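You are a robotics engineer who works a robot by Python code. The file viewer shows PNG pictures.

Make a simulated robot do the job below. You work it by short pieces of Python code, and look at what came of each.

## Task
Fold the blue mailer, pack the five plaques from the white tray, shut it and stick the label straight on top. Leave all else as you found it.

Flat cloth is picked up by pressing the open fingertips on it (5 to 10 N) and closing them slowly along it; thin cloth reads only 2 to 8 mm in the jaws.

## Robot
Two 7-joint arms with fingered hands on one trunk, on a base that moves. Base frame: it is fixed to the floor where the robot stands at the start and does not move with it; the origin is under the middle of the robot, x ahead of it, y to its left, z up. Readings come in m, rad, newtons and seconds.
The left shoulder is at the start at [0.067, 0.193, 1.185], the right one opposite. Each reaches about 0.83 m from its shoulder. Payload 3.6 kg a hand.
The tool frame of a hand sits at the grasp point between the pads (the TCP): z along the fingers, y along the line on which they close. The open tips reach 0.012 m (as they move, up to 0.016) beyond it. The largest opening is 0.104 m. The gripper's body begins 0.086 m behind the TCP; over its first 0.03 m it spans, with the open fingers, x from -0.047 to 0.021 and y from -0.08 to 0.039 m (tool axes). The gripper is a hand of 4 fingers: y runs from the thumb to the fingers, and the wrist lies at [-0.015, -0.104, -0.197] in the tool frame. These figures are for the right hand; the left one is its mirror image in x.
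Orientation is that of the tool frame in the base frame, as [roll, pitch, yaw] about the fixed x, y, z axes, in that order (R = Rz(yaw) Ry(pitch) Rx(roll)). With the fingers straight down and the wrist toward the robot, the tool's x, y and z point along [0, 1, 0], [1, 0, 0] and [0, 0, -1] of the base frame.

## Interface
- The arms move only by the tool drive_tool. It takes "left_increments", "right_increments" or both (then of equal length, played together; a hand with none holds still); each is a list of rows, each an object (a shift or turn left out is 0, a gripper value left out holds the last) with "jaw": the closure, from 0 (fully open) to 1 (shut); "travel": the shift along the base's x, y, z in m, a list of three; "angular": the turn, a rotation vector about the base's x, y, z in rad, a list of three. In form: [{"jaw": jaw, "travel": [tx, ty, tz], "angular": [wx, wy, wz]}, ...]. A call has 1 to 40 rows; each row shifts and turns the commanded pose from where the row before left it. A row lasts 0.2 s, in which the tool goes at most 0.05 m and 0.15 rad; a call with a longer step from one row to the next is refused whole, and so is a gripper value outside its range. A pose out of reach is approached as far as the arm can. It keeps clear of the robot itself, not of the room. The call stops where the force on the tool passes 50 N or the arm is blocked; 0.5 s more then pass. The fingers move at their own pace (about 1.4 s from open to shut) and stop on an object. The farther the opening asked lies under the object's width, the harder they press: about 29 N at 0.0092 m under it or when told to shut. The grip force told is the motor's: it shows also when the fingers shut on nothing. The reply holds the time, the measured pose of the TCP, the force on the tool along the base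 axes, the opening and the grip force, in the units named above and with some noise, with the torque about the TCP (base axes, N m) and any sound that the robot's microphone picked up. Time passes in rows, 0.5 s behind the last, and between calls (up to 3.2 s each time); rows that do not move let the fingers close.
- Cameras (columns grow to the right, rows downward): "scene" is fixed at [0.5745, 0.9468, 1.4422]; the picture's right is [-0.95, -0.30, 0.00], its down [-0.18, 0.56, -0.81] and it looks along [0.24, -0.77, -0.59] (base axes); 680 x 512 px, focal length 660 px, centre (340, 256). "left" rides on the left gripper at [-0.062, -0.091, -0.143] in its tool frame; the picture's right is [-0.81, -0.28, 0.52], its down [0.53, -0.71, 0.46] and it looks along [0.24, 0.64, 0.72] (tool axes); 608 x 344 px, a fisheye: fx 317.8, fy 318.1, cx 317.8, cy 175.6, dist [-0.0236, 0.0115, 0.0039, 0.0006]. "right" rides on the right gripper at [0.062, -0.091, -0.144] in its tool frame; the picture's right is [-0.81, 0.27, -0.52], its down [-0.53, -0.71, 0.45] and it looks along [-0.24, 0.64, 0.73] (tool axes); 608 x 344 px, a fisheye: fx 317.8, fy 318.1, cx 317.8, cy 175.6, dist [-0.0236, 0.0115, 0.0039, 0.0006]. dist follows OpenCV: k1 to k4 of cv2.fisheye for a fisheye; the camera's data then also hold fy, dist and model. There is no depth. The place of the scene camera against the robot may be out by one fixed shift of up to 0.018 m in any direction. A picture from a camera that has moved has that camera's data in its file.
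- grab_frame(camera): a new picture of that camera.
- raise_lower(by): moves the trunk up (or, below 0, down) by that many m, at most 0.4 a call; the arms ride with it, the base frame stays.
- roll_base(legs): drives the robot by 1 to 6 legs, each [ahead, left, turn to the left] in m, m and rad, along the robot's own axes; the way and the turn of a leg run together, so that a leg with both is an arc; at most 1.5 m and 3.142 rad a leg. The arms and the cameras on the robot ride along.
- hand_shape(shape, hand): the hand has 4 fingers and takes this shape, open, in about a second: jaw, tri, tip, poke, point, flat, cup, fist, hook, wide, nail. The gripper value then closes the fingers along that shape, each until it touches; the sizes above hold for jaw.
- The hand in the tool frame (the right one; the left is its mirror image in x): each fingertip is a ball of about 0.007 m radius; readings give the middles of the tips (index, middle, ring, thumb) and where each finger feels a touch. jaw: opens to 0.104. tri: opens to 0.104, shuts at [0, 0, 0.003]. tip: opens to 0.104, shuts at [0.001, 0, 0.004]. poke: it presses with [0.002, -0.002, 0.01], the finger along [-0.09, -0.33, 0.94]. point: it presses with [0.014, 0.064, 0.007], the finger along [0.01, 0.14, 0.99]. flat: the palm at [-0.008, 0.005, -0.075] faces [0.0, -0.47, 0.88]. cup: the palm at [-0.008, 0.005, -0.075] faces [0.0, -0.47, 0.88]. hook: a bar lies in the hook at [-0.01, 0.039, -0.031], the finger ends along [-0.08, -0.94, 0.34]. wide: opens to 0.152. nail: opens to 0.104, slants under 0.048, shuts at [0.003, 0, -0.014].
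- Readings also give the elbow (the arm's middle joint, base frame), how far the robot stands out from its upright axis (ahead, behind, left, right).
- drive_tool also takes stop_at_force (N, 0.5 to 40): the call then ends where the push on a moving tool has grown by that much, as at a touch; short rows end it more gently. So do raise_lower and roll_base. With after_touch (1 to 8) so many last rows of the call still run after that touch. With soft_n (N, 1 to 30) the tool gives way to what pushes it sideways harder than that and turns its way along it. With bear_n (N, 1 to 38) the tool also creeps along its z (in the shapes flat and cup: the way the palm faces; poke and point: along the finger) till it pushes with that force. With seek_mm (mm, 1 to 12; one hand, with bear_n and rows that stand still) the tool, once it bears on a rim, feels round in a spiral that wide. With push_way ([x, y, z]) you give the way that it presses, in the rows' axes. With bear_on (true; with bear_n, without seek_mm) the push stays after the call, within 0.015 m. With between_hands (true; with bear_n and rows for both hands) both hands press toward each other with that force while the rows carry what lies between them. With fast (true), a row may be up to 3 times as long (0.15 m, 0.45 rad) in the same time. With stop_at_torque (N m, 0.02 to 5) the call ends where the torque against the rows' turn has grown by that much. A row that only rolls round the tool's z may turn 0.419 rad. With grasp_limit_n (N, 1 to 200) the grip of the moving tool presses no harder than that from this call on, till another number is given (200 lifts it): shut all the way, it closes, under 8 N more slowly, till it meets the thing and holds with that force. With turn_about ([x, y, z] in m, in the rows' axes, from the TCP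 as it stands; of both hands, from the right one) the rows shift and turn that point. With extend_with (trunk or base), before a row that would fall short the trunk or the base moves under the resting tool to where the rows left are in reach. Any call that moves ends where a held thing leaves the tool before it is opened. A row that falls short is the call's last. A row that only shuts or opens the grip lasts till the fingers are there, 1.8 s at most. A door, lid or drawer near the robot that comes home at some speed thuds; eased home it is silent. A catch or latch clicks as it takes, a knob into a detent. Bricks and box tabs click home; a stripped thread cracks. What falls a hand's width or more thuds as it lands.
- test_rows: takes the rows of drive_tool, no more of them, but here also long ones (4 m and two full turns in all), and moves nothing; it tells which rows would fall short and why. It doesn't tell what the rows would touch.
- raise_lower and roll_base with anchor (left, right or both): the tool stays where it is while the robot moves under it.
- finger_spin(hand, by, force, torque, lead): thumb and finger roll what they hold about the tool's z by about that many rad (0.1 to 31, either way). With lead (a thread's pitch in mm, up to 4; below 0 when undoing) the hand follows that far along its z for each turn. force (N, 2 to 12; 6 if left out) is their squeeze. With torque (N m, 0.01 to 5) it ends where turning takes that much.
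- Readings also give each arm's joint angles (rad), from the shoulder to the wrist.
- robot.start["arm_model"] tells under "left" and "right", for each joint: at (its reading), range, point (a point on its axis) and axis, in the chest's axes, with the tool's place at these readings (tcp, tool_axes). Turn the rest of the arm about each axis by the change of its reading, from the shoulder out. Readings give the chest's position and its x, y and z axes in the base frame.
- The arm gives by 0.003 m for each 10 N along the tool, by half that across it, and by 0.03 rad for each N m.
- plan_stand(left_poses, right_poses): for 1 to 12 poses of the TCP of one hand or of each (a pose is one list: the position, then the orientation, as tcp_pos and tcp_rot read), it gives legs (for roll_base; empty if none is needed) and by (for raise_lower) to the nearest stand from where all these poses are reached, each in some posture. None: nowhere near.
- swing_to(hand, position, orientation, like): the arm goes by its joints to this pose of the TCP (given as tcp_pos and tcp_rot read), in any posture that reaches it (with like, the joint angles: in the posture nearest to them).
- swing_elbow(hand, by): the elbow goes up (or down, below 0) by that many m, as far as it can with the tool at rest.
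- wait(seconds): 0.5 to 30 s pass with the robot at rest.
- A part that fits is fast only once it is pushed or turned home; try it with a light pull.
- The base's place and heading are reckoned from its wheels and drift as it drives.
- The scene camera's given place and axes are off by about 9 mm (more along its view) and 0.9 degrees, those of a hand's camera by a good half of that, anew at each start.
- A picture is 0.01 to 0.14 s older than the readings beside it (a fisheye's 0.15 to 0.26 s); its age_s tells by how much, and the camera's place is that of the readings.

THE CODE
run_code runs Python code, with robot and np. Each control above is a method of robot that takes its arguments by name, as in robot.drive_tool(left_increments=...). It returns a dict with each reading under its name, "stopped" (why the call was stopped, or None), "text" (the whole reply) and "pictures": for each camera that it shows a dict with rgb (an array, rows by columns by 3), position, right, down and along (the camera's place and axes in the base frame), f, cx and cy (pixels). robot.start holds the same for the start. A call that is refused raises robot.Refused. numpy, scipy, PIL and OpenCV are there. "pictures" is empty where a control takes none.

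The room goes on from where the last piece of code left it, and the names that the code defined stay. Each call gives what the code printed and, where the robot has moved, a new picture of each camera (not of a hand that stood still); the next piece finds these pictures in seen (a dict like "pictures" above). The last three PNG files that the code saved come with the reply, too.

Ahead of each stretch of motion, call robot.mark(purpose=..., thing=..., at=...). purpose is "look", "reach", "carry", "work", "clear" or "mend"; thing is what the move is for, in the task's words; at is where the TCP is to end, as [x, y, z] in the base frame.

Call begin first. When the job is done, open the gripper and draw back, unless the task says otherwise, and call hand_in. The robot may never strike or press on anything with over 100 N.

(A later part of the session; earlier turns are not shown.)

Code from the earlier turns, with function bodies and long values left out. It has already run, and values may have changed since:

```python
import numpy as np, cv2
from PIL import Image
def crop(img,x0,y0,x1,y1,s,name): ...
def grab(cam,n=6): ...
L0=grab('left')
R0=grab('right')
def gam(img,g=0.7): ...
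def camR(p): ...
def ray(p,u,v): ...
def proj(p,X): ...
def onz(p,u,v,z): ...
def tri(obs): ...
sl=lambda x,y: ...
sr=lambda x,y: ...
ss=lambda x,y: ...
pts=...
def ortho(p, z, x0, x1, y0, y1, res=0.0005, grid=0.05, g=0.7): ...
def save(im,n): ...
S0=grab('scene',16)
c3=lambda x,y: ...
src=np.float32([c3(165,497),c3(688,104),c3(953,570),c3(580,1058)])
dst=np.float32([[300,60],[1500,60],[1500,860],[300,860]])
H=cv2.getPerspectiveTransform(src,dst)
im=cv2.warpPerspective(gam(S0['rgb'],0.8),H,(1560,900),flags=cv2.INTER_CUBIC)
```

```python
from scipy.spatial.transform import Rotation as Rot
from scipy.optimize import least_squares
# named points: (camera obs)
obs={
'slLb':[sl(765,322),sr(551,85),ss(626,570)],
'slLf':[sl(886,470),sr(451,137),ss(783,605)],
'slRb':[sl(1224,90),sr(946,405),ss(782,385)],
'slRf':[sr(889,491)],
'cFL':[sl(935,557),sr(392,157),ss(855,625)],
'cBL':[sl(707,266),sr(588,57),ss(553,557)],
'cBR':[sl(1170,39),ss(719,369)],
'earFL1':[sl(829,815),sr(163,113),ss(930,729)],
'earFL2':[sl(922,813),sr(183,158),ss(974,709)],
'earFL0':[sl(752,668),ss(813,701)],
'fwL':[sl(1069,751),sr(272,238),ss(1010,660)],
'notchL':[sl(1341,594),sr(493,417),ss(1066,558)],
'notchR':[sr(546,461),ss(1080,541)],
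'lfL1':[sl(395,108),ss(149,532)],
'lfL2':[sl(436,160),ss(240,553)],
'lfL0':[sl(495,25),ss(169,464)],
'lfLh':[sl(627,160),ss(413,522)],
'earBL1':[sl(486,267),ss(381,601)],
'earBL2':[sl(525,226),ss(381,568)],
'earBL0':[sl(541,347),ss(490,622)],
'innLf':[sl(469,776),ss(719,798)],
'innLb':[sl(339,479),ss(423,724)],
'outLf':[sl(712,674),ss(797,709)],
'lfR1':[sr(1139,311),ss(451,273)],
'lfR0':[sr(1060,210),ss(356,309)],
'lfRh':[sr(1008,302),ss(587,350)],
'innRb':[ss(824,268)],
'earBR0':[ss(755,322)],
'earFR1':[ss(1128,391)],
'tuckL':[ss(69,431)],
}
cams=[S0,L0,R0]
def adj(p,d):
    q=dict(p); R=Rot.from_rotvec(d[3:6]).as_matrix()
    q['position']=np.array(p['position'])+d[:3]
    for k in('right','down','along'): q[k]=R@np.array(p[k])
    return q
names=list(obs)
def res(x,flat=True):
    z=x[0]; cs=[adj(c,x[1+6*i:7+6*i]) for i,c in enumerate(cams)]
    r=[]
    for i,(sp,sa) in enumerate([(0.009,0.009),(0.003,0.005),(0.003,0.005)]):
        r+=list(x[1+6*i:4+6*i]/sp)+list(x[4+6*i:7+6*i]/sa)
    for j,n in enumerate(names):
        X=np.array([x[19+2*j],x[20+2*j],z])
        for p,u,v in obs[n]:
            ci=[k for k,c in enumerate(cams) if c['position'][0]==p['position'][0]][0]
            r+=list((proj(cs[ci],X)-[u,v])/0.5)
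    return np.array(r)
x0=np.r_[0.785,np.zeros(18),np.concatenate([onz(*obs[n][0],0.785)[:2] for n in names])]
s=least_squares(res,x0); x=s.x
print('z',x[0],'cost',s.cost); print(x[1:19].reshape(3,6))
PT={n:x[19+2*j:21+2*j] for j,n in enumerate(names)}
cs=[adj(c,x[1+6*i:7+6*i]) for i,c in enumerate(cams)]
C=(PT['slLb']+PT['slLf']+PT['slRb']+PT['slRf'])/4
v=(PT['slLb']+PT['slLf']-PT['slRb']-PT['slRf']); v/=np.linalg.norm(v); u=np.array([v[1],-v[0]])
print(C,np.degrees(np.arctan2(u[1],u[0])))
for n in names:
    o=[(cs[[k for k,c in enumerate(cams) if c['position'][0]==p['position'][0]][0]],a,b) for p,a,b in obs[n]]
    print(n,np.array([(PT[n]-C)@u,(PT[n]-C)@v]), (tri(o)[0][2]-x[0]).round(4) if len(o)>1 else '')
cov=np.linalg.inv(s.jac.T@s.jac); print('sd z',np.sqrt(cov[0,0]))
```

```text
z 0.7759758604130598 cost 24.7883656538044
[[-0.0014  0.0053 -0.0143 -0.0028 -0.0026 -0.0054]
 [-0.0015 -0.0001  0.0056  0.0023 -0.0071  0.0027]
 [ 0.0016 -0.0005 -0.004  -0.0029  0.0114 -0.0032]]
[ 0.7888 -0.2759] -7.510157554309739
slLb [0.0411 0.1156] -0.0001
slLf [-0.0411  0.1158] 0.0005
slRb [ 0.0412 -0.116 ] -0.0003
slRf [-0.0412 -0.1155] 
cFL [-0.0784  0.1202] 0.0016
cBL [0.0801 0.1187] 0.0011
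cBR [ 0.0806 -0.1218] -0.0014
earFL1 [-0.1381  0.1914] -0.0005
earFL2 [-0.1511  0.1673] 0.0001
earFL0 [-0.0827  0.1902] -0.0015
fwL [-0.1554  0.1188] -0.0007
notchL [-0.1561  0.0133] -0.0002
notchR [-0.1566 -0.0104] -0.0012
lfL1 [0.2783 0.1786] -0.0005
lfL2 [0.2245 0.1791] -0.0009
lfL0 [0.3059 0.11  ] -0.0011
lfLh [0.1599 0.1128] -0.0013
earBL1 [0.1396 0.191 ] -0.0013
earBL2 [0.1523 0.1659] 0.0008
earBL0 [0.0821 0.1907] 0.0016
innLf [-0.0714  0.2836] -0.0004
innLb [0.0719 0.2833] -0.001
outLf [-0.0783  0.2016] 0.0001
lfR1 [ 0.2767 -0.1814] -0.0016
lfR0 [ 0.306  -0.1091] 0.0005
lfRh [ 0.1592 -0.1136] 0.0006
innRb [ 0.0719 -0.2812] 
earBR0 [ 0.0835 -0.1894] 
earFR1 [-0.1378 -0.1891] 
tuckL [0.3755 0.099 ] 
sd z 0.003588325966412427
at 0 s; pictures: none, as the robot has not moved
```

```python
ZT=0.7745
Sc,Lc,Rc=cs
dS,dL,dR=x[1:7].copy(),x[7:13].copy(),x[13:19].copy()
C0=C.copy(); TH0=np.arctan2(u[1],u[0])
def tob(X,C=None,th=None):
    C=C0 if C is None else C; th=TH0 if th is None else th
    d=np.asarray(X,float)[...,:2]-C
    return np.stack([d[...,0]*np.cos(th)+d[...,1]*np.sin(th),-d[...,0]*np.sin(th)+d[...,1]*np.cos(th)],-1)
save(ortho(Rc,ZT,0.2,1.0,-0.7,0.35,0.001),'a.png')
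save(ortho(Sc,ZT,0.4,1.3,-1.0,0.6,0.0012),'b.png')
AM=robot.start['arm_model']
def fk(hand,q,full=False):
    m=AM[hand]; T=np.eye(4); pts=[];axs=[]
    for i in range(7):
        a=np.array(m['axis'][i]);a=a/np.linalg.norm(a);p=np.array(m['point'][i])
        pts.append(T[:3,:3]@p+T[:3,3]);axs.append(T[:3,:3]@a)
        R=Rot.from_rotvec(a*(q[i]-m['at'][i])).as_matrix()
        Ti=np.eye(4);Ti[:3,:3]=R;Ti[:3,3]=p-R@p;T=T@Ti
    P=T[:3,:3]@np.array(m['tcp'])+T[:3,3]; R=T[:3,:3]@np.array(m['tool_axes']).T
    return (P,R,np.array(pts),np.array(axs)) if full else (P,R)
st=robot.start
Rch=np.array(st['chest axes']).T; pch=np.array(st['chest position'])
for h in('left','right'):
    P_,R_,pts_,_=fk(h,st[h+'_joint angles'],True); print(Rch@P_+pch, st[h+'_tcp_pos']); print((Rch@R_).round(2)); print((pts_-P_)@R_)
def rpy(R): return Rot.from_matrix(R).as_euler('xyz')
for xx in (0.7,0.8,0.9,1.0,1.1):
    print(xx,robot.plan_stand(right_poses=[[xx,-0.2,0.79,np.pi,0,np.pi/2]],left_poses=[[xx-0.2,0.1,0.79,np.pi,0,np.pi/2]]))
print(robot.test_rows(right_increments=[{'travel':[0.5,0.1,-0.18]}])['text'])
```

```text
[0.6003 0.0733 0.995 ] [0.6, 0.0729, 0.9959]
[[ 0.  1. -0.]
 [ 1. -0. -0.]
 [-0. -0. -1.]]
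[[ 0.0516 -0.5338 -0.1887]
 [ 0.1196 -0.5338 -0.1887]
 [ 0.1473 -0.4593 -0.1392]
 [ 0.194  -0.2684 -0.0396]
 [ 0.1411 -0.1989 -0.0809]
 [ 0.015  -0.1044 -0.1972]
 [ 0.015  -0.0713 -0.1533]]
[ 0.3613 -0.3285  0.9671] [0.3615, -0.3274, 0.968]
[[-0.  1.  0.]
 [ 1.  0. -0.]
 [-0.  0. -1.]]
[[ 0.204  -0.2941 -0.2179]
 [ 0.136  -0.2942 -0.2176]
 [ 0.0536 -0.316  -0.1789]
 [-0.1472 -0.3392 -0.0913]
 [-0.12   -0.2516 -0.1218]
 [-0.0151 -0.1045 -0.1972]
 [-0.015  -0.0713 -0.1533]]
0.7 {'stopped': None, 'text': 'legs: [[0.075, 0.0, 0.0]]\nby: -0.1', 'legs': [[0.075, 0.0, 0.0]], 'by': -0.1, 'pictures': {}}
0.8 {'stopped': None, 'text': 'legs: [[0.15, 0.0, 0.0]]\nby: -0.1', 'legs': [[0.15, 0.0, 0.0]], 'by': -0.1, 'pictures': {}}
0.9 {'stopped': None, 'text': 'legs: [[0.3, 0.0, 0.0]]\nby: 0.0', 'legs': [[0.3, 0.0, 0.0]], 'by': 0.0, 'pictures': {}}
1.0 {'stopped': None, 'text': 'legs: [[0.375, 0.0, 0.0]]\nby: -0.1', 'legs': [[0.375, 0.0, 0.0]], 'by': -0.1, 'pictures': {}}
1.1 {'stopped': None, 'text': 'legs: [[0.45, 0.0, 0.0]]\nby: -0.1', 'legs': [[0.45, 0.0, 0.0]], 'by': -0.1, 'pictures': {}}
right hand would fall short: row 1 (row 1: the arm is stretched; short by 0.123 m and 0.0 rad; no clear posture reaches the last pose from here; it does with the base 0.1 m ahead and 0.0 to the left and the trunk moved by -0.3; with extend_with the robot looks for a place from which the rows are in reach)
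right fingertips at the last pose, as now bent (base frame): [[0.919, -0.223, 0.785], [0.92, -0.24, 0.784], [0.92, -0.257, 0.788], [0.802, -0.229, 0.786]]
at 0 s; pictures: scene, a.png, b.png
```

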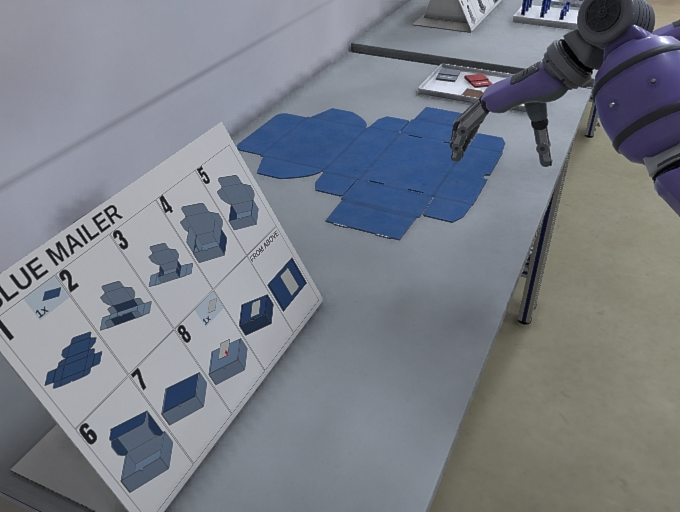

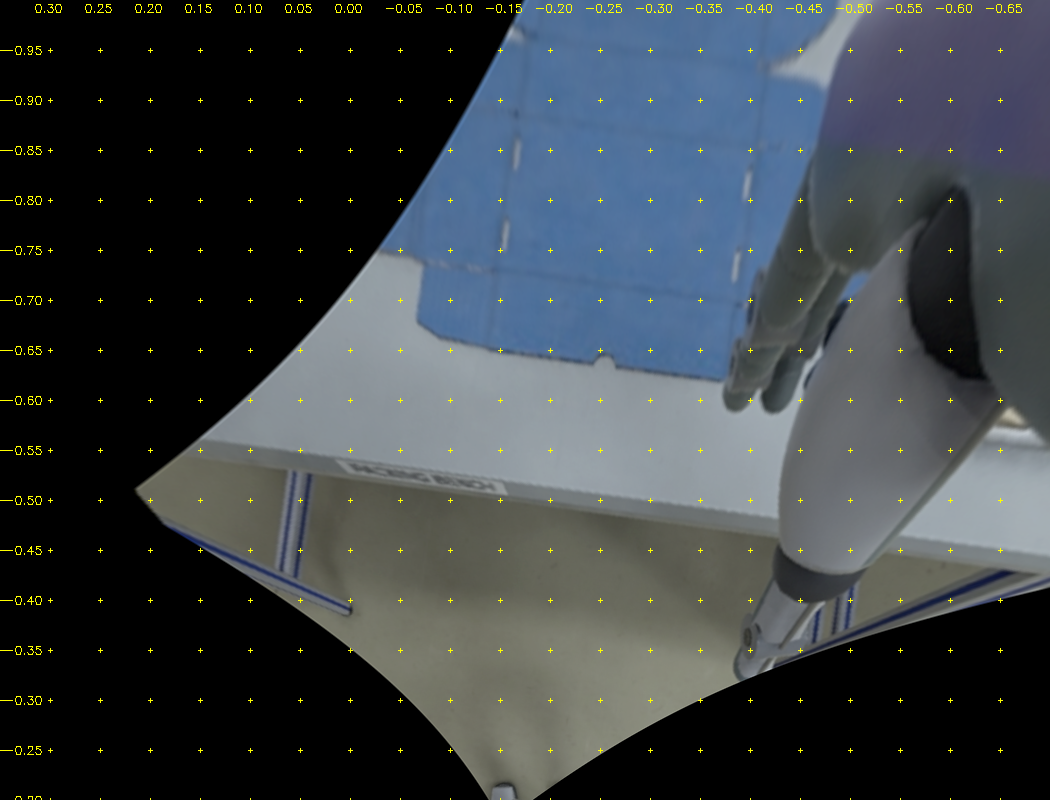

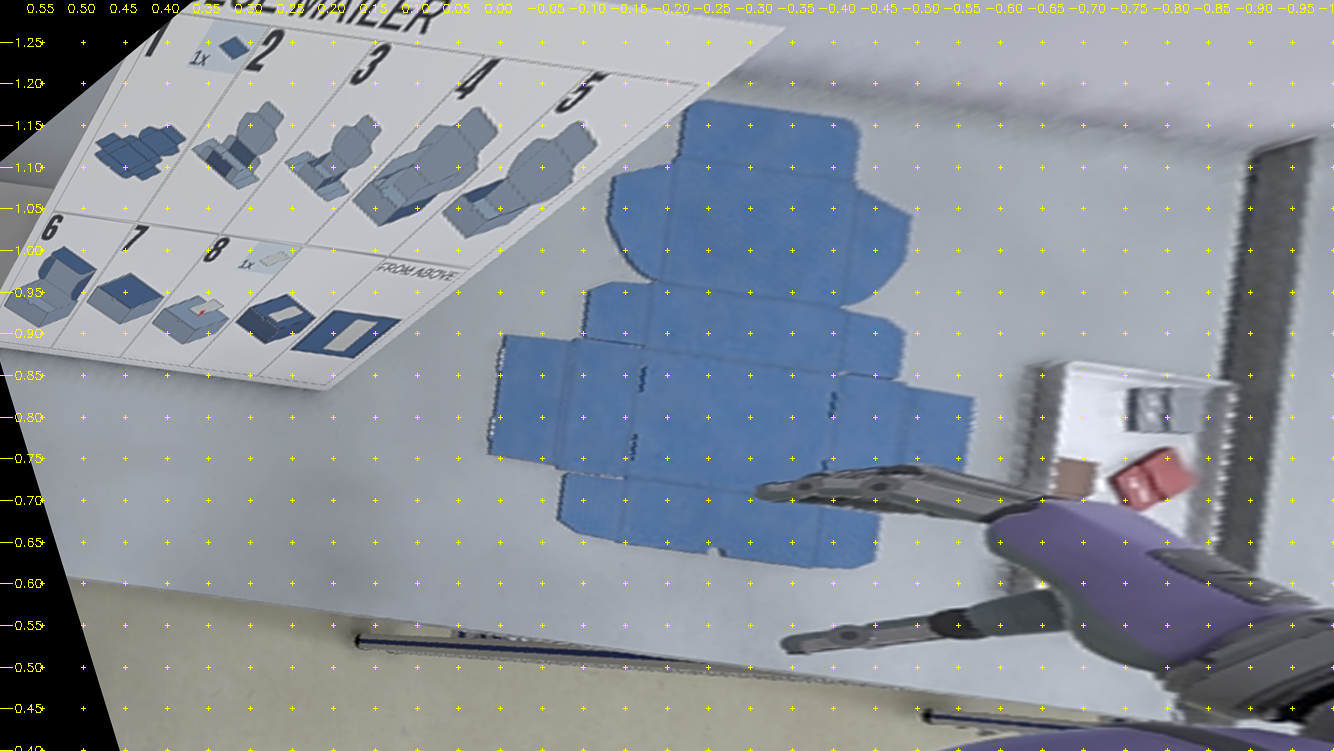

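```python
ST={}
def upd(r):
    for k,v in r.items():
        if k not in('pictures','text'): ST[k]=v
    return r
upd(robot.start)
def brief(r,hands=('left','right')):
    print('t',r.get('time_s'),'stopped:',r.get('stopped'))
    for h in hands:
        print(' ',h,r.get(h+'_tcp_pos'),r.get(h+'_tcp_rot'),'F',r.get(h+'_force'),'M',r.get(h+'_moment'),'w',r.get(h+'_gripper_width'),'gf',r.get(h+'_finger_force'))
    known=('stopped','text','time_s','pictures','trunk travel left (down, up)','robot x, y, heading','stands out','chest position','chest axes')
    for k,v in r.items():
        if k in known: continue
        if any(k==h+s for h in('left','right') for s in('_tcp_pos','_tcp_rot','_force','_moment','_gripper_width','_finger_force','_shape','_fingertips','_joint angles','_elbow')): continue
        print('  *',k,v)
robot.mark(purpose='reach',thing='blue mailer',at=[0.80,-0.21,0.99])
r=upd(robot.roll_base(legs=[[0.208,-0.188,-0.134]]))
print(r['text'])
```

```text
time_s: 2.4
left_tcp_pos: [0.8101, -0.2113, 0.9963]
left_tcp_rot: [3.141, -0.002, 1.433]
left_force: [0.2, -0.5, -0.3]
left_moment: [0.01, 0.0, 0.03]
left_gripper_width: 0.1037
left_finger_force: 0.1
left_shape: jaw
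left_fingertips: [[-0.0058, 0.0582, 0.0025], [0.0104, 0.0582, 0.0044], [0.0277, 0.0598, 0.0001], [0.0002, -0.0586, 0.0018]]
left_joint angles: [1.452, 0.3, -0.696, 1.691, 0.45, -1.756, 0.714]
left_elbow: [0.5735, 0.0185, 1.035]
right_tcp_pos: [0.515, -0.5763, 0.9686]
right_tcp_rot: [3.14, 0.003, 1.433]
right_force: [-0.1, -0.2, 0.6]
right_moment: [0.01, 0.0, 0.04]
right_gripper_width: 0.1036
right_finger_force: 0.1
right_shape: jaw
right_fingertips: [[0.0061, 0.0589, 0.003], [-0.0109, 0.059, 0.0042], [-0.0276, 0.0597, -0.0003], [-0.0006, -0.0588, 0.0022]]
right_joint angles: [-0.045, 1.08, 0.667, 2.508, 1.021, -1.426, 0.572]
right_elbow: [0.1615, -0.6791, 1.0582]
trunk travel left (down, up): [-0.417, 0.119]
robot x, y, heading: [0.2037, -0.2028, -0.14]
stands out: [0.676, 0.26, 0.339, 0.553]
chest position: [0.2516, -0.2079, 1.194]
chest axes: [[0.8845, -0.1234, -0.45], [0.1381, 0.9904, -0.0001], [0.4457, -0.062, 0.8931]]
at 2 s; pictures: scene, right, left
```

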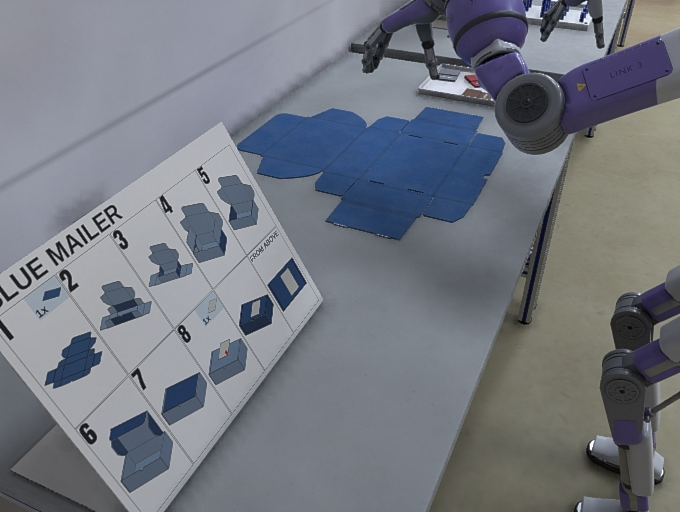

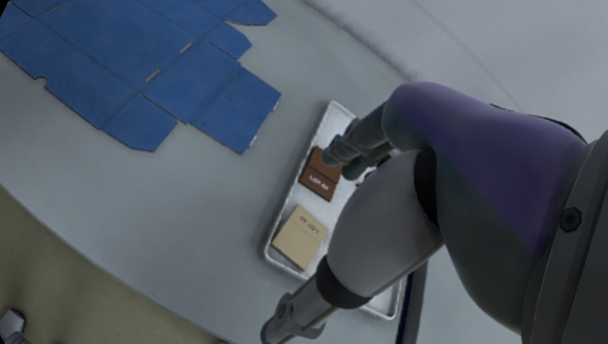

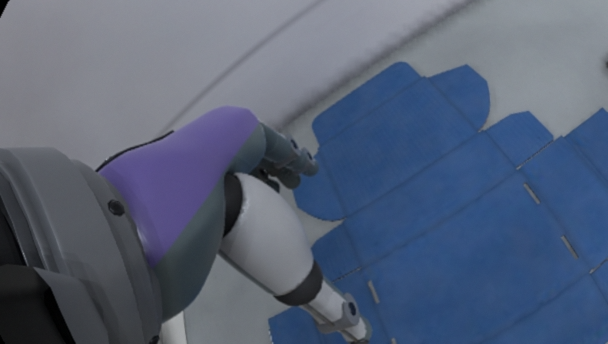

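```python
S1=grab('scene',12);L1=grab('left',8);R1=grab('right',8)
def he(p,d):  # hand-eye correction in the camera's own frame
    q=dict(p); M=camR(p); R=Rot.from_rotvec(M.T@d[3:6]).as_matrix()
    q['position']=np.array(p['position'])+M.T@d[:3]
    for k in('right','down','along'): q[k]=R@np.array(p[k])
    return q
hL=np.r_[camR(L0)@dL[:3],camR(L0)@dL[3:]]; hR=np.r_[camR(R0)@dR[:3],camR(R0)@dR[3:]]
BX={'C':C0.copy(),'th':TH0}
def Rz(a): return Rot.from_rotvec([0,0,a]).as_matrix()
def W(p,B=None):
    B=B or BX; p=np.asarray(p,float)
    return p@Rz(B['th']).T+np.array([B['C'][0],B['C'][1],ZT])
def Bc(P,B=None):
    B=B or BX
    return (np.asarray(P,float)-np.array([B['C'][0],B['C'][1],ZT]))@Rz(B['th'])
def orthob(p,w,u0,u1,v0,v1,res=0.0005,grid=0.02,g=0.7,B=None):
    us=np.arange(u1,u0,-res); vs=np.arange(v1,v0,-res)
    U,V=np.meshgrid(us,vs,indexing='ij')
    uv=proj(p,W(np.stack([U,V,np.full_like(U,w)],-1),B)).astype(np.float32)
    im=np.ascontiguousarray(cv2.remap(gam(p['rgb'],g),uv[...,0],uv[...,1],cv2.INTER_CUBIC))
    if grid:
        for a in np.arange(np.ceil(u0/grid)*grid,u1,grid):
            r=int(round((u1-a)/res)); cv2.putText(im,'%.2f'%a,(2,r+4),0,0.35,(255,255,0),1)
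            for b in np.arange(np.ceil(v0/grid)*grid,v1,grid):
                c=int(round((v1-b)/res)); cv2.drawMarker(im,(c,r),(255,255,0),cv2.MARKER_CROSS,3,1)
        for b in np.arange(np.ceil(v0/grid)*grid,v1,grid):
            c=int(round((v1-b)/res)); cv2.putText(im,'%.2f'%b,(c-16,10),0,0.35,(255,255,0),1)
    return im
save(orthob(he(L1,hL),0.002,-0.12,0.42,-0.32,0.3),'a.png')
save(orthob(he(R1,hR),0.002,-0.2,0.32,-0.6,0.08),'b.png')
save(orthob(adj(S1,dS),0.002,-0.2,0.42,-0.32,0.32),'c.png')
```

```text
at 2 s; pictures: a.png, b.png, c.png
```

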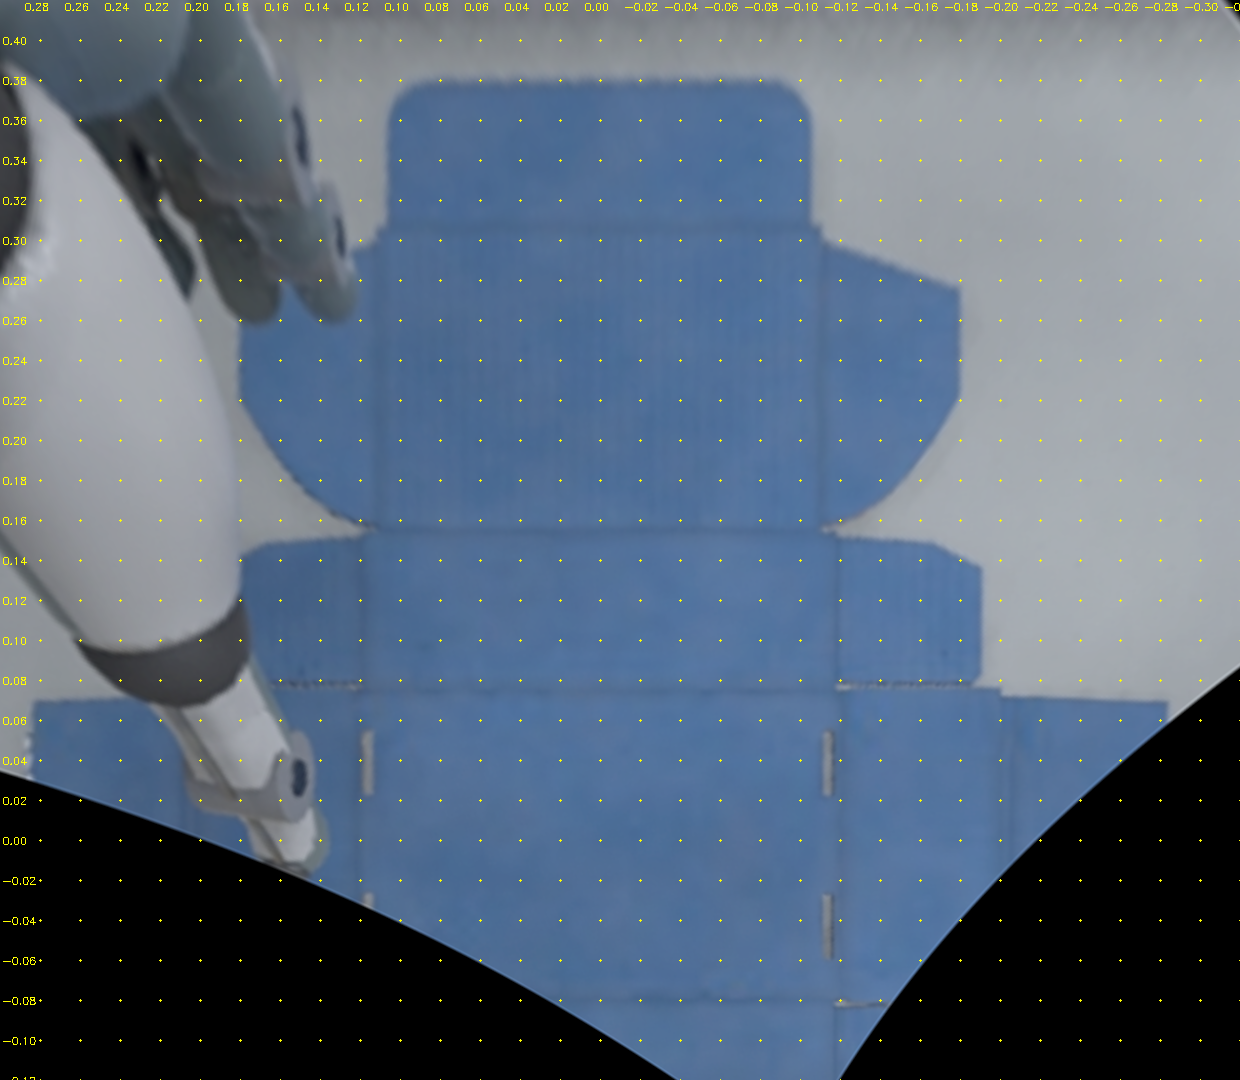

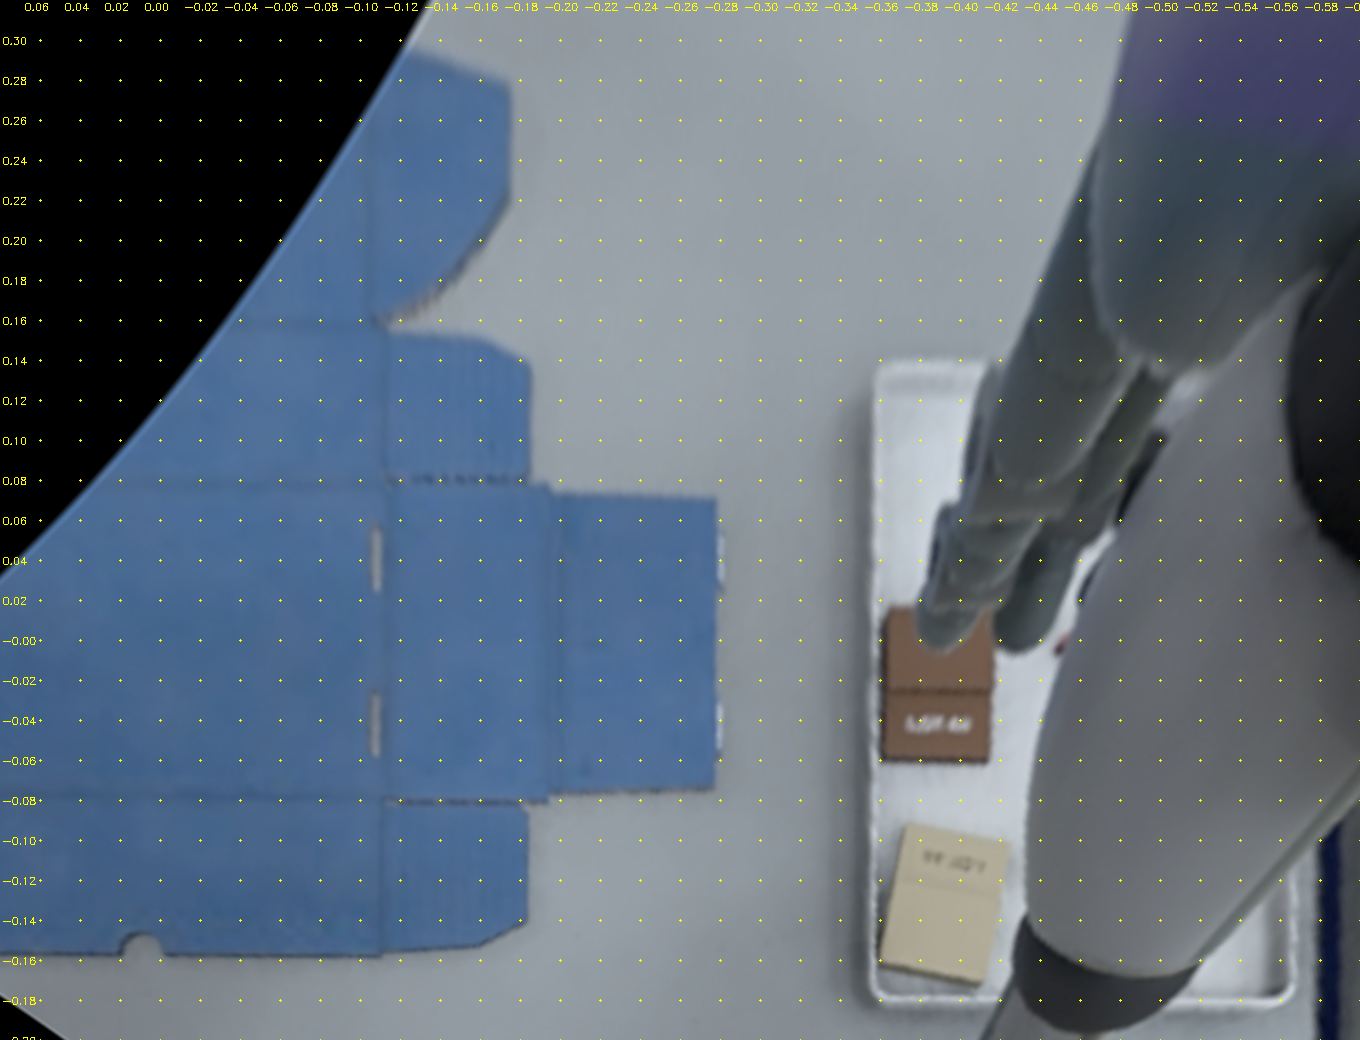

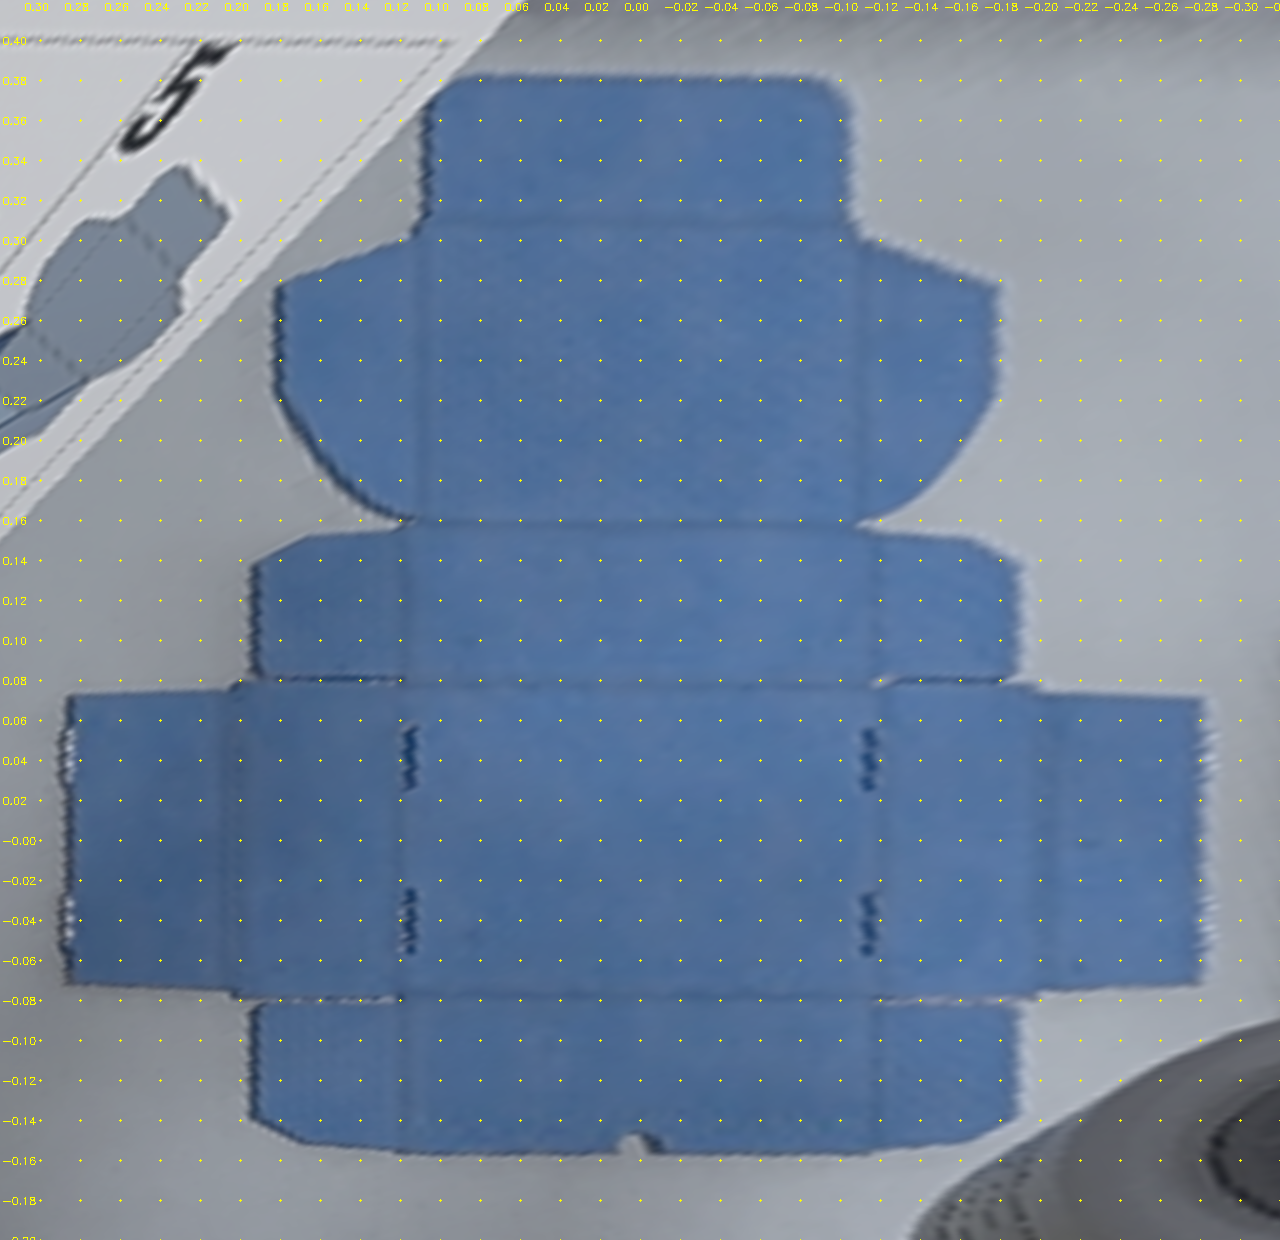

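```python
from scipy.interpolate import PchipInterpolator
from scipy.spatial.transform import Slerp
BX['C']=C0+Rz(TH0)[:2,:2]@np.array([-0.001,0.003])
RD=np.array([[0,1,0],[1,0,0],[0,0,-1.]]).T
def ori(yaw=0,tilt=0,side=0,B=None):
    B=B or BX
    return Rz(B['th']+np.radians(yaw))@RD@Rot.from_rotvec([-np.radians(tilt),0,0]).as_matrix()@Rot.from_rotvec([0,np.radians(side),0]).as_matrix()
def cur(h): return np.array(ST[h+'_tcp_pos']),Rot.from_euler('xyz',ST[h+'_tcp_rot']).as_matrix()
JAW={'left':0.,'right':0.}
def path(h,wps,v=0.04,w=0.13,n=None,ease=True,start=None):
    # wps: list of (P,R,jaw); returns list of poses on a smooth path
    P0,R0_=start or cur(h)
    Ps=[P0];Rs=[R0_];Js=[JAW[h]]
    for wp in wps:
        Ps.append(np.array(wp[0],float) if wp[0] is not None else Ps[-1]);Rs.append(wp[1] if len(wp)>1 and wp[1] is not None else Rs[-1]);Js.append(wp[2] if len(wp)>2 and wp[2] is not None else Js[-1])
    d=[max(np.linalg.norm(Ps[i+1]-Ps[i])/v,Rot.from_matrix(Rs[i+1]@Rs[i].T).magnitude()/w,1e-3) for i in range(len(wps))]
    s=np.r_[0,np.cumsum(d)]; f=PchipInterpolator(s,np.array(Ps)); sl_=Slerp(s,Rot.from_matrix(np.array(Rs)))
    N=n or int(np.ceil(s[-1]+(1 if ease and s[-1]>2 else 0)))
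    while True:
        if ease and N>3:
            k=np.ones(N);k[0]=k[-1]=0.5; t=np.cumsum(k)/k.sum()*s[-1]
        else: t=np.arange(1,N+1)/N*s[-1]
        t=np.minimum(t,s[-1])
        out=[(f(a),sl_(a).as_matrix(),float(np.interp(a,s,Js))) for a in t]
        pp=[(P0,R0_)]+out
        if all(np.linalg.norm(pp[i+1][0]-pp[i][0])<0.0495 and Rot.from_matrix(pp[i+1][1]@pp[i][1].T).magnitude()<0.148 for i in range(N)): return out
        N+=1
def torows(h,poses,start=None):
    P,R=start or cur(h); rows=[]; j0=JAW[h]
    for Q,S,j in poses:
        row={'travel':[float(a) for a in Q-P],'angular':[float(a) for a in Rot.from_matrix(S@R.T).as_rotvec()]}
        if j is not None and abs(j-j0)>1e-6: row['jaw']=float(np.clip(j,0,1)); j0=j
        rows.append(row);P,R=Q,S
    return rows
def plan(left=None,right=None,**k):
    ps={h:path(h,wp,**k) for h,wp in(('left',left),('right',right)) if wp}
    N=max(len(p) for p in ps.values()); k=dict(k);k['n']=N
    ps={h:(p if len(p)==N else path(h,dict(left=left,right=right)[h],**k)) for h,p in ps.items()}
    return ps
def args(ps): return {h+'_increments':torows(h,p) for h,p in ps.items()}
def test(ps):
    t=robot.test_rows(**args(ps))['text']; print({h:len(p) for h,p in ps.items()},t); return t
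def run(ps,quiet=False,**k):
    r=upd(robot.drive_tool(**args(ps),**k))
    for h,p in ps.items():
        if p[-1][2] is not None: JAW[h]=p[-1][2]
    if not quiet: rep(r,list(ps))
    return r
def rep(r,hands=('left','right')):
    print('t',r.get('time_s'),'stopped:',r.get('stopped'))
    for h in hands:
        P,R=cur(h); Rb=Rz(BX['th']).T
        print(' ',h,'box',Bc(P),'F',(Rb@np.array(r[h+'_force'])).round(1),'M',(Rb@np.array(r[h+'_moment'])).round(2),'w',r[h+'_gripper_width'],'gf',r[h+'_finger_force'])
        print('    tips',tips(h).round(4).tolist())
    known=('stopped','text','time_s','pictures','trunk travel left (down, up)','robot x, y, heading','stands out','chest position','chest axes')
    for k,v in r.items():
        if k in known: continue
        if any(k==h+s for h in('left','right') for s in('_tcp_pos','_tcp_rot','_force','_moment','_gripper_width','_finger_force','_shape','_fingertips','_joint angles','_elbow')): continue
        print('  *',k,v)
def tips(h):
    P,R=cur(h); return Bc(P+np.array(ST[h+'_fingertips'])@R.T)
def mark(p,t,P): robot.mark(purpose=p,thing=t,at=[float(a) for a in P])
ps=plan(left=[(W([0.03,0.065,0.035]),ori(-65),0.6)],right=[(W([-0.33,-0.11,0.06]),ori(40,25),None)])
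test(ps)
print(robot.test_rows(left_increments=[{'travel':list(W([-0.12,0.065,0.015])-cur('left')[0]),'angular':list(Rot.from_matrix(ori(-65)@cur('left')[1].T).as_rotvec())}],
  right_increments=[{'travel':list(W([-0.30,-0.08,0.0])-cur('right')[0]),'angular':list(Rot.from_matrix(ori(40,30)@cur('right')[1].T).as_rotvec())}])['text'])
for yaw in(-90,-60,-45):
  print(yaw,robot.test_rows(left_increments=[{'travel':list(W([0.09,0.17,0.0])-cur('left')[0]),'angular':list(Rot.from_matrix(ori(yaw,8)@cur('left')[1].T).as_rotvec())}])['text'])
```

```text
{'left': 10, 'right': 10} right hand would fall short: row 1, 2, 3, 4, 5, 6, 7, 8, 9, 10 (row 1: joint 4 at its end (1 is at the shoulder); short by 0.013 m and 0.035 rad; the last pose is in reach with the trunk moved by 0.05 m; with extend_with the robot looks for a place from which the rows are in reach)
left fingertips at the last pose, as now bent (base frame): [[0.837, -0.27, 0.806], [0.853, -0.266, 0.805], [0.87, -0.261, 0.809], [0.807, -0.156, 0.807]]
right fingertips at the last pose, as now bent (base frame): [[0.49, -0.305, 0.855], [0.5, -0.318, 0.855], [0.508, -0.334, 0.859], [0.404, -0.367, 0.807]]
right hand would fall short: row 1 (row 1: joint 4 at its end (1 is at the shoulder); short by 0.326 m and 0.873 rad; another posture of the arm reaches the last pose; with extend_with the robot looks for a place from which the rows are in reach)
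left fingertips at the last pose, as now bent (base frame): [[0.688, -0.25, 0.786], [0.704, -0.246, 0.785], [0.721, -0.242, 0.789], [0.659, -0.137, 0.787]]
right fingertips at the last pose, as now bent (base frame): [[0.522, -0.28, 0.8], [0.532, -0.294, 0.8], [0.54, -0.309, 0.803], [0.439, -0.34, 0.742]]
-90 left hand would fall short: row 1 (row 1: the arm is stretched; short by 0.056 m and 0.332 rad; the last pose is in reach with the trunk moved by -0.2 m; with extend_with the robot looks for a place from which the rows are in reach)
left fingertips at the last pose, as now bent (base frame): [[0.885, -0.173, 0.779], [0.901, -0.176, 0.778], [0.918, -0.179, 0.783], [0.906, -0.059, 0.764]]
-60 left hand would fall short: row 1 (row 1: the arm is stretched; short by 0.008 m and 0.035 rad; the last pose is in reach with the trunk moved by -0.15 m; with extend_with the robot looks for a place from which the rows are in reach)
left fingertips at the last pose, as now bent (base frame): [[0.915, -0.172, 0.779], [0.931, -0.167, 0.778], [0.947, -0.161, 0.783], [0.876, -0.063, 0.764]]
-45 every row is in reach
left fingertips at the last pose, as now bent (base frame): [[0.929, -0.166, 0.779], [0.943, -0.156, 0.778], [0.957, -0.146, 0.783], [0.863, -0.07, 0.764]]
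at 2 s; pictures: scene
```

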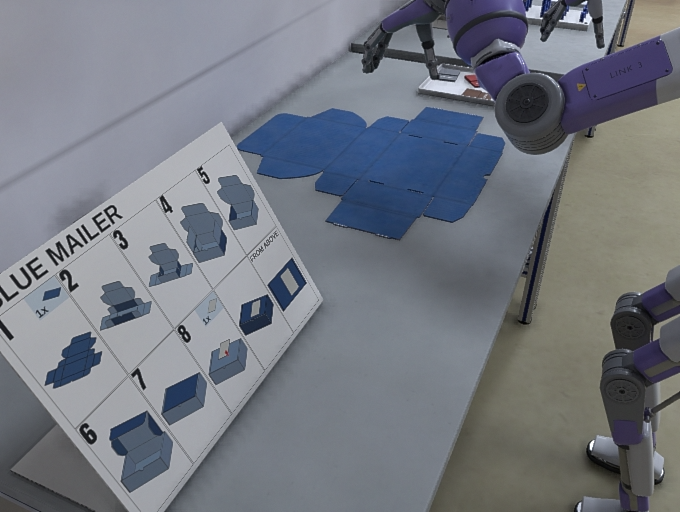

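```python
WR={'left':np.array([0.015,-0.1044,-0.1972]),'right':np.array([-0.015,-0.1044,-0.1972])}
def chest(dz=0): return np.array(ST['chest position'])+[0,0,dz],np.array(ST['chest axes']).T
def wd(h,P,R,dz=0):
    pc,Rc_=chest(dz); sh=pc+Rc_@np.array([0.02,0.1926 if h=='left' else -0.1926,0])
    return np.linalg.norm(P+R@WR[h]-sh)
print(wd('right',*cur('right')),wd('left',*cur('left')))
for yaw in(-90,-75,-60,-45): print(yaw,[round(wd('left',W([0.09,0.17,0]),ori(yaw,8),dz),3) for dz in(0,-0.1,-0.2)])
for yaw in(0,20,40,60): print(yaw,[round(wd('right',W([-0.31,-0.085,0]),ori(yaw,25),dz),3) for dz in(0,-0.1,-0.2)],[round(wd('right',W([-0.33,-0.11,0.04]),ori(yaw,25),dz),3) for dz in(0,-0.1,-0.2)])
print(Bc(cur('right')[0]),Bc(cur('left')[0]))
ps=plan(left=[(W([0.03,0.065,0.035]),ori(-65),0.6)],right=[(W([-0.22,-0.28,0.12]),ori(15,5),None),(W([-0.27,-0.14,0.06]),ori(40,20),None)])
print([round(wd('right',p[0],p[1]),3) for p in ps['right']])
test(ps);
```

```text
0.24244903130215703 0.4437453049549313
-90 [np.float64(0.677), np.float64(0.65), np.float64(0.637)]
-75 [np.float64(0.645), np.float64(0.616), np.float64(0.603)]
-60 [np.float64(0.613), np.float64(0.583), np.float64(0.569)]
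-45 [np.float64(0.583), np.float64(0.552), np.float64(0.537)]
0 [np.float64(0.295), np.float64(0.205), np.float64(0.129)] [np.float64(0.248), np.float64(0.155), np.float64(0.083)]
20 [np.float64(0.283), np.float64(0.187), np.float64(0.1)] [np.float64(0.238), np.float64(0.14), np.float64(0.05)]
40 [np.float64(0.29), np.float64(0.197), np.float64(0.116)] [np.float64(0.248), np.float64(0.156), np.float64(0.085)]
60 [np.float64(0.312), np.float64(0.229), np.float64(0.165)] [np.float64(0.274), np.float64(0.194), np.float64(0.143)]
[-0.2312 -0.3366  0.1941] [0.0137 0.0639 0.2218]
[np.float64(0.244), np.float64(0.247), np.float64(0.251), np.float64(0.252), np.float64(0.252), np.float64(0.252), np.float64(0.253), np.float64(0.253), np.float64(0.252), np.float64(0.25)]
{'left': 10, 'right': 10} every row is in reach
left fingertips at the last pose, as now bent (base frame): [[0.837, -0.27, 0.806], [0.853, -0.266, 0.805], [0.87, -0.261, 0.809], [0.807, -0.156, 0.807]]
right fingertips at the last pose, as now bent (base frame): [[0.547, -0.341, 0.851], [0.557, -0.355, 0.85], [0.565, -0.37, 0.854], [0.457, -0.406, 0.812]]
at 2 s; pictures: scene
```

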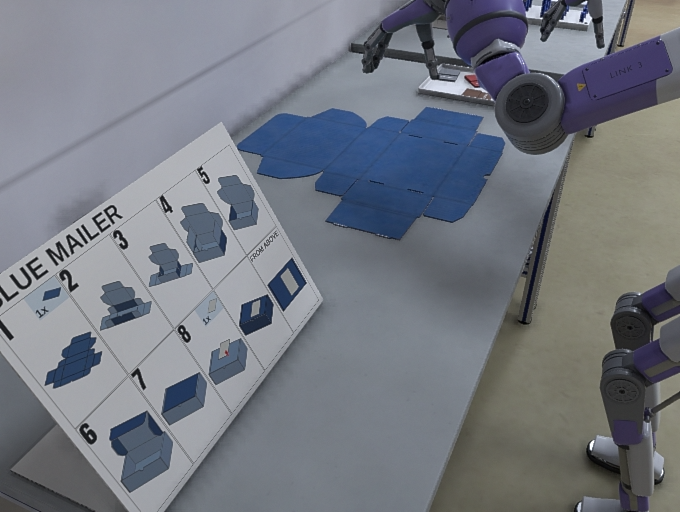

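```python
mark('reach','blue mailer',W([0.03,0.065,0.012]))
upd(robot.hand_shape(shape='nail',hand='right'))
ps=plan(left=[(W([0.03,0.065,0.030]),ori(-65),0.6)],right=[(W([-0.22,-0.28,0.12]),ori(18,5),0.3),(W([-0.285,-0.13,0.055]),ori(50,22),0.62)])
print([round(wd('right',p[0],p[1]),3) for p in ps['right']])
r=run(ps)
print(ST['left_fingertips'],ST['right_fingertips'])
```

```text
[np.float64(0.244), np.float64(0.249), np.float64(0.253), np.float64(0.256), np.float64(0.258), np.float64(0.261), np.float64(0.263), np.float64(0.264), np.float64(0.264), np.float64(0.263)]
t 5.8 stopped: None
  left box [0.03   0.0664 0.0297] F [-0.5 -0.2  0.6] M [0.01 0.   0.  ] w 0.0425 gf 0.0
    tips [[0.0369, 0.0382, 0.0256], [0.0517, 0.045, 0.0251], [0.0672, 0.0517, 0.0295], [0.0179, 0.0927, 0.026]]
  right box [-0.2853 -0.1325  0.057 ] F [ 0.6 -0.   0.8] M [ 0.   -0.01 -0.01] w 0.0397 gf 0.0
    tips [[-0.2752, -0.1178, 0.079], [-0.292, -0.1547, 0.1004], [-0.2831, -0.1696, 0.1061], [-0.306, -0.1551, 0.0613]]
  * left joints allow a turn about the tool's z of [0.349, -2.618]
  * right joints allow a turn about the tool's z of [0.349, -3.84]
[[-0.0057, 0.0285, 0.0041], [0.0106, 0.0286, 0.0045], [0.0274, 0.0291, 0.0], [0.0003, -0.0289, 0.0037]] [[0.0018, 0.0247, -0.0138], [-0.009, -0.0036, -0.0482], [-0.0253, -0.0068, -0.0557], [0.0013, -0.0268, -0.0153]]
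at 6 s; pictures: scene, right, left
```

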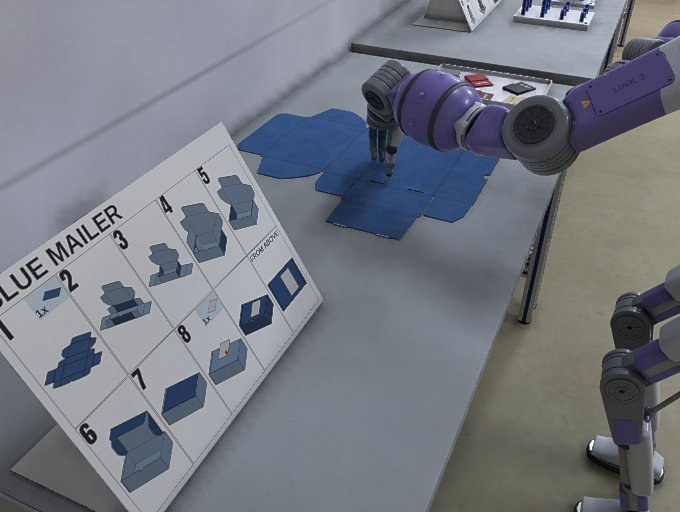

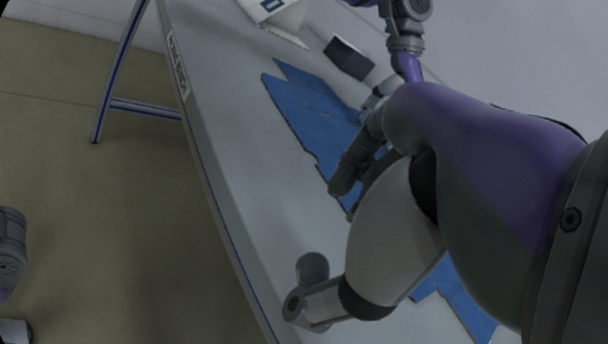

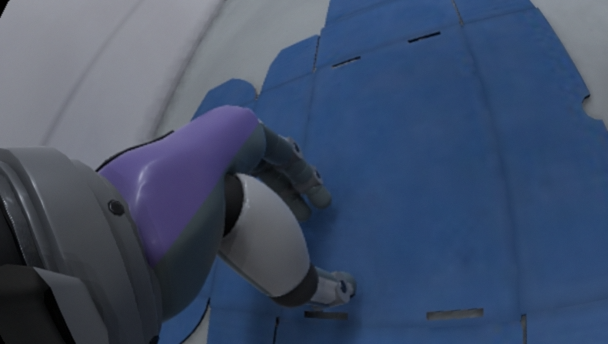

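```python
R2=grab('right',8);L2=grab('left',6)
crop(gam(R2['rgb'],0.6),260,100,420,344,5,'a.png')
P,R=cur('left')
ps={'left':[(P+[0,0,-d],R,None) for d in np.arange(1,13)*0.0022]}
r=run(ps,stop_at_force=3)
print(r['text'])
```

```text
t 7.7 stopped: stopped in row 7 (left hand): the force on the tool changed by as much as was asked; the commanded pose now lies on the row's line, as far along as the tool got
  left box [0.0288 0.0651 0.0206] F [-0.5 -0.3  0.7] M [-0.04  0.   -0.01] w 0.0422 gf 0.0
    tips [[0.0349, 0.0387, 0.017], [0.0506, 0.0438, 0.016], [0.0659, 0.0517, 0.0198], [0.0168, 0.0914, 0.017]]
  * left joints allow a turn about the tool's z of [0.349, -2.443]
  * stopped in row 7 (left hand) the force on the tool changed by as much as was asked; the commanded pose now lies on the row's line, as far along as the tool got
time_s: 7.7
left_tcp_pos: [0.8253, -0.212, 0.7951]
left_tcp_rot: [-3.139, 0.001, 0.31]
left_force: [-0.5, -0.2, 0.7]
left_moment: [-0.04, 0.01, -0.01]
left_gripper_width: 0.0422
left_finger_force: 0.0
left_shape: jaw
left_fingertips: [[-0.0058, 0.0265, 0.0035], [0.0106, 0.0286, 0.0045], [0.0278, 0.028, 0.0007], [0.0003, -0.0289, 0.0037]]
left_joint angles: [1.335, 0.3, -0.731, 0.997, 1.173, -1.143, -0.831]
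left_elbow: [0.5513, 0.0174, 1.0049]
right_tcp_pos: [0.4877, -0.3672, 0.8314]
right_tcp_rot: [2.761, -0.006, 2.314]
right_force: [0.1, 0.0, -0.9]
right_moment: [-0.02, 0.02, 0.0]
right_gripper_width: 0.0396
right_finger_force: 0.1
right_shape: nail
right_fingertips: [[0.0009, 0.027, -0.0139], [-0.0092, -0.0047, -0.0467], [-0.0245, -0.0065, -0.0551], [0.0013, -0.0268, -0.0153]]
right_joint angles: [-0.138, 0.986, -0.154, 2.438, 0.857, -0.473, -0.251]
right_elbow: [0.1303, -0.642, 1.0249]
left joints allow a turn about the tool's z of: [0.349, -2.443]
trunk travel left (down, up): [-0.417, 0.119]
robot x, y, heading: [0.2041, -0.2032, -0.14]
stands out: [0.678, 0.26, 0.343, 0.529]
chest position: [0.2532, -0.2082, 1.1934]
chest axes: [[0.8843, -0.1234, -0.4503], [0.1382, 0.9904, 0.0], [0.446, -0.0622, 0.8929]]
stopped in row 7 (left hand): the force on the tool changed by as much as was asked; the commanded pose now lies on the row's line, as far along as the tool got
at 8 s; pictures: scene, left, a.png
```

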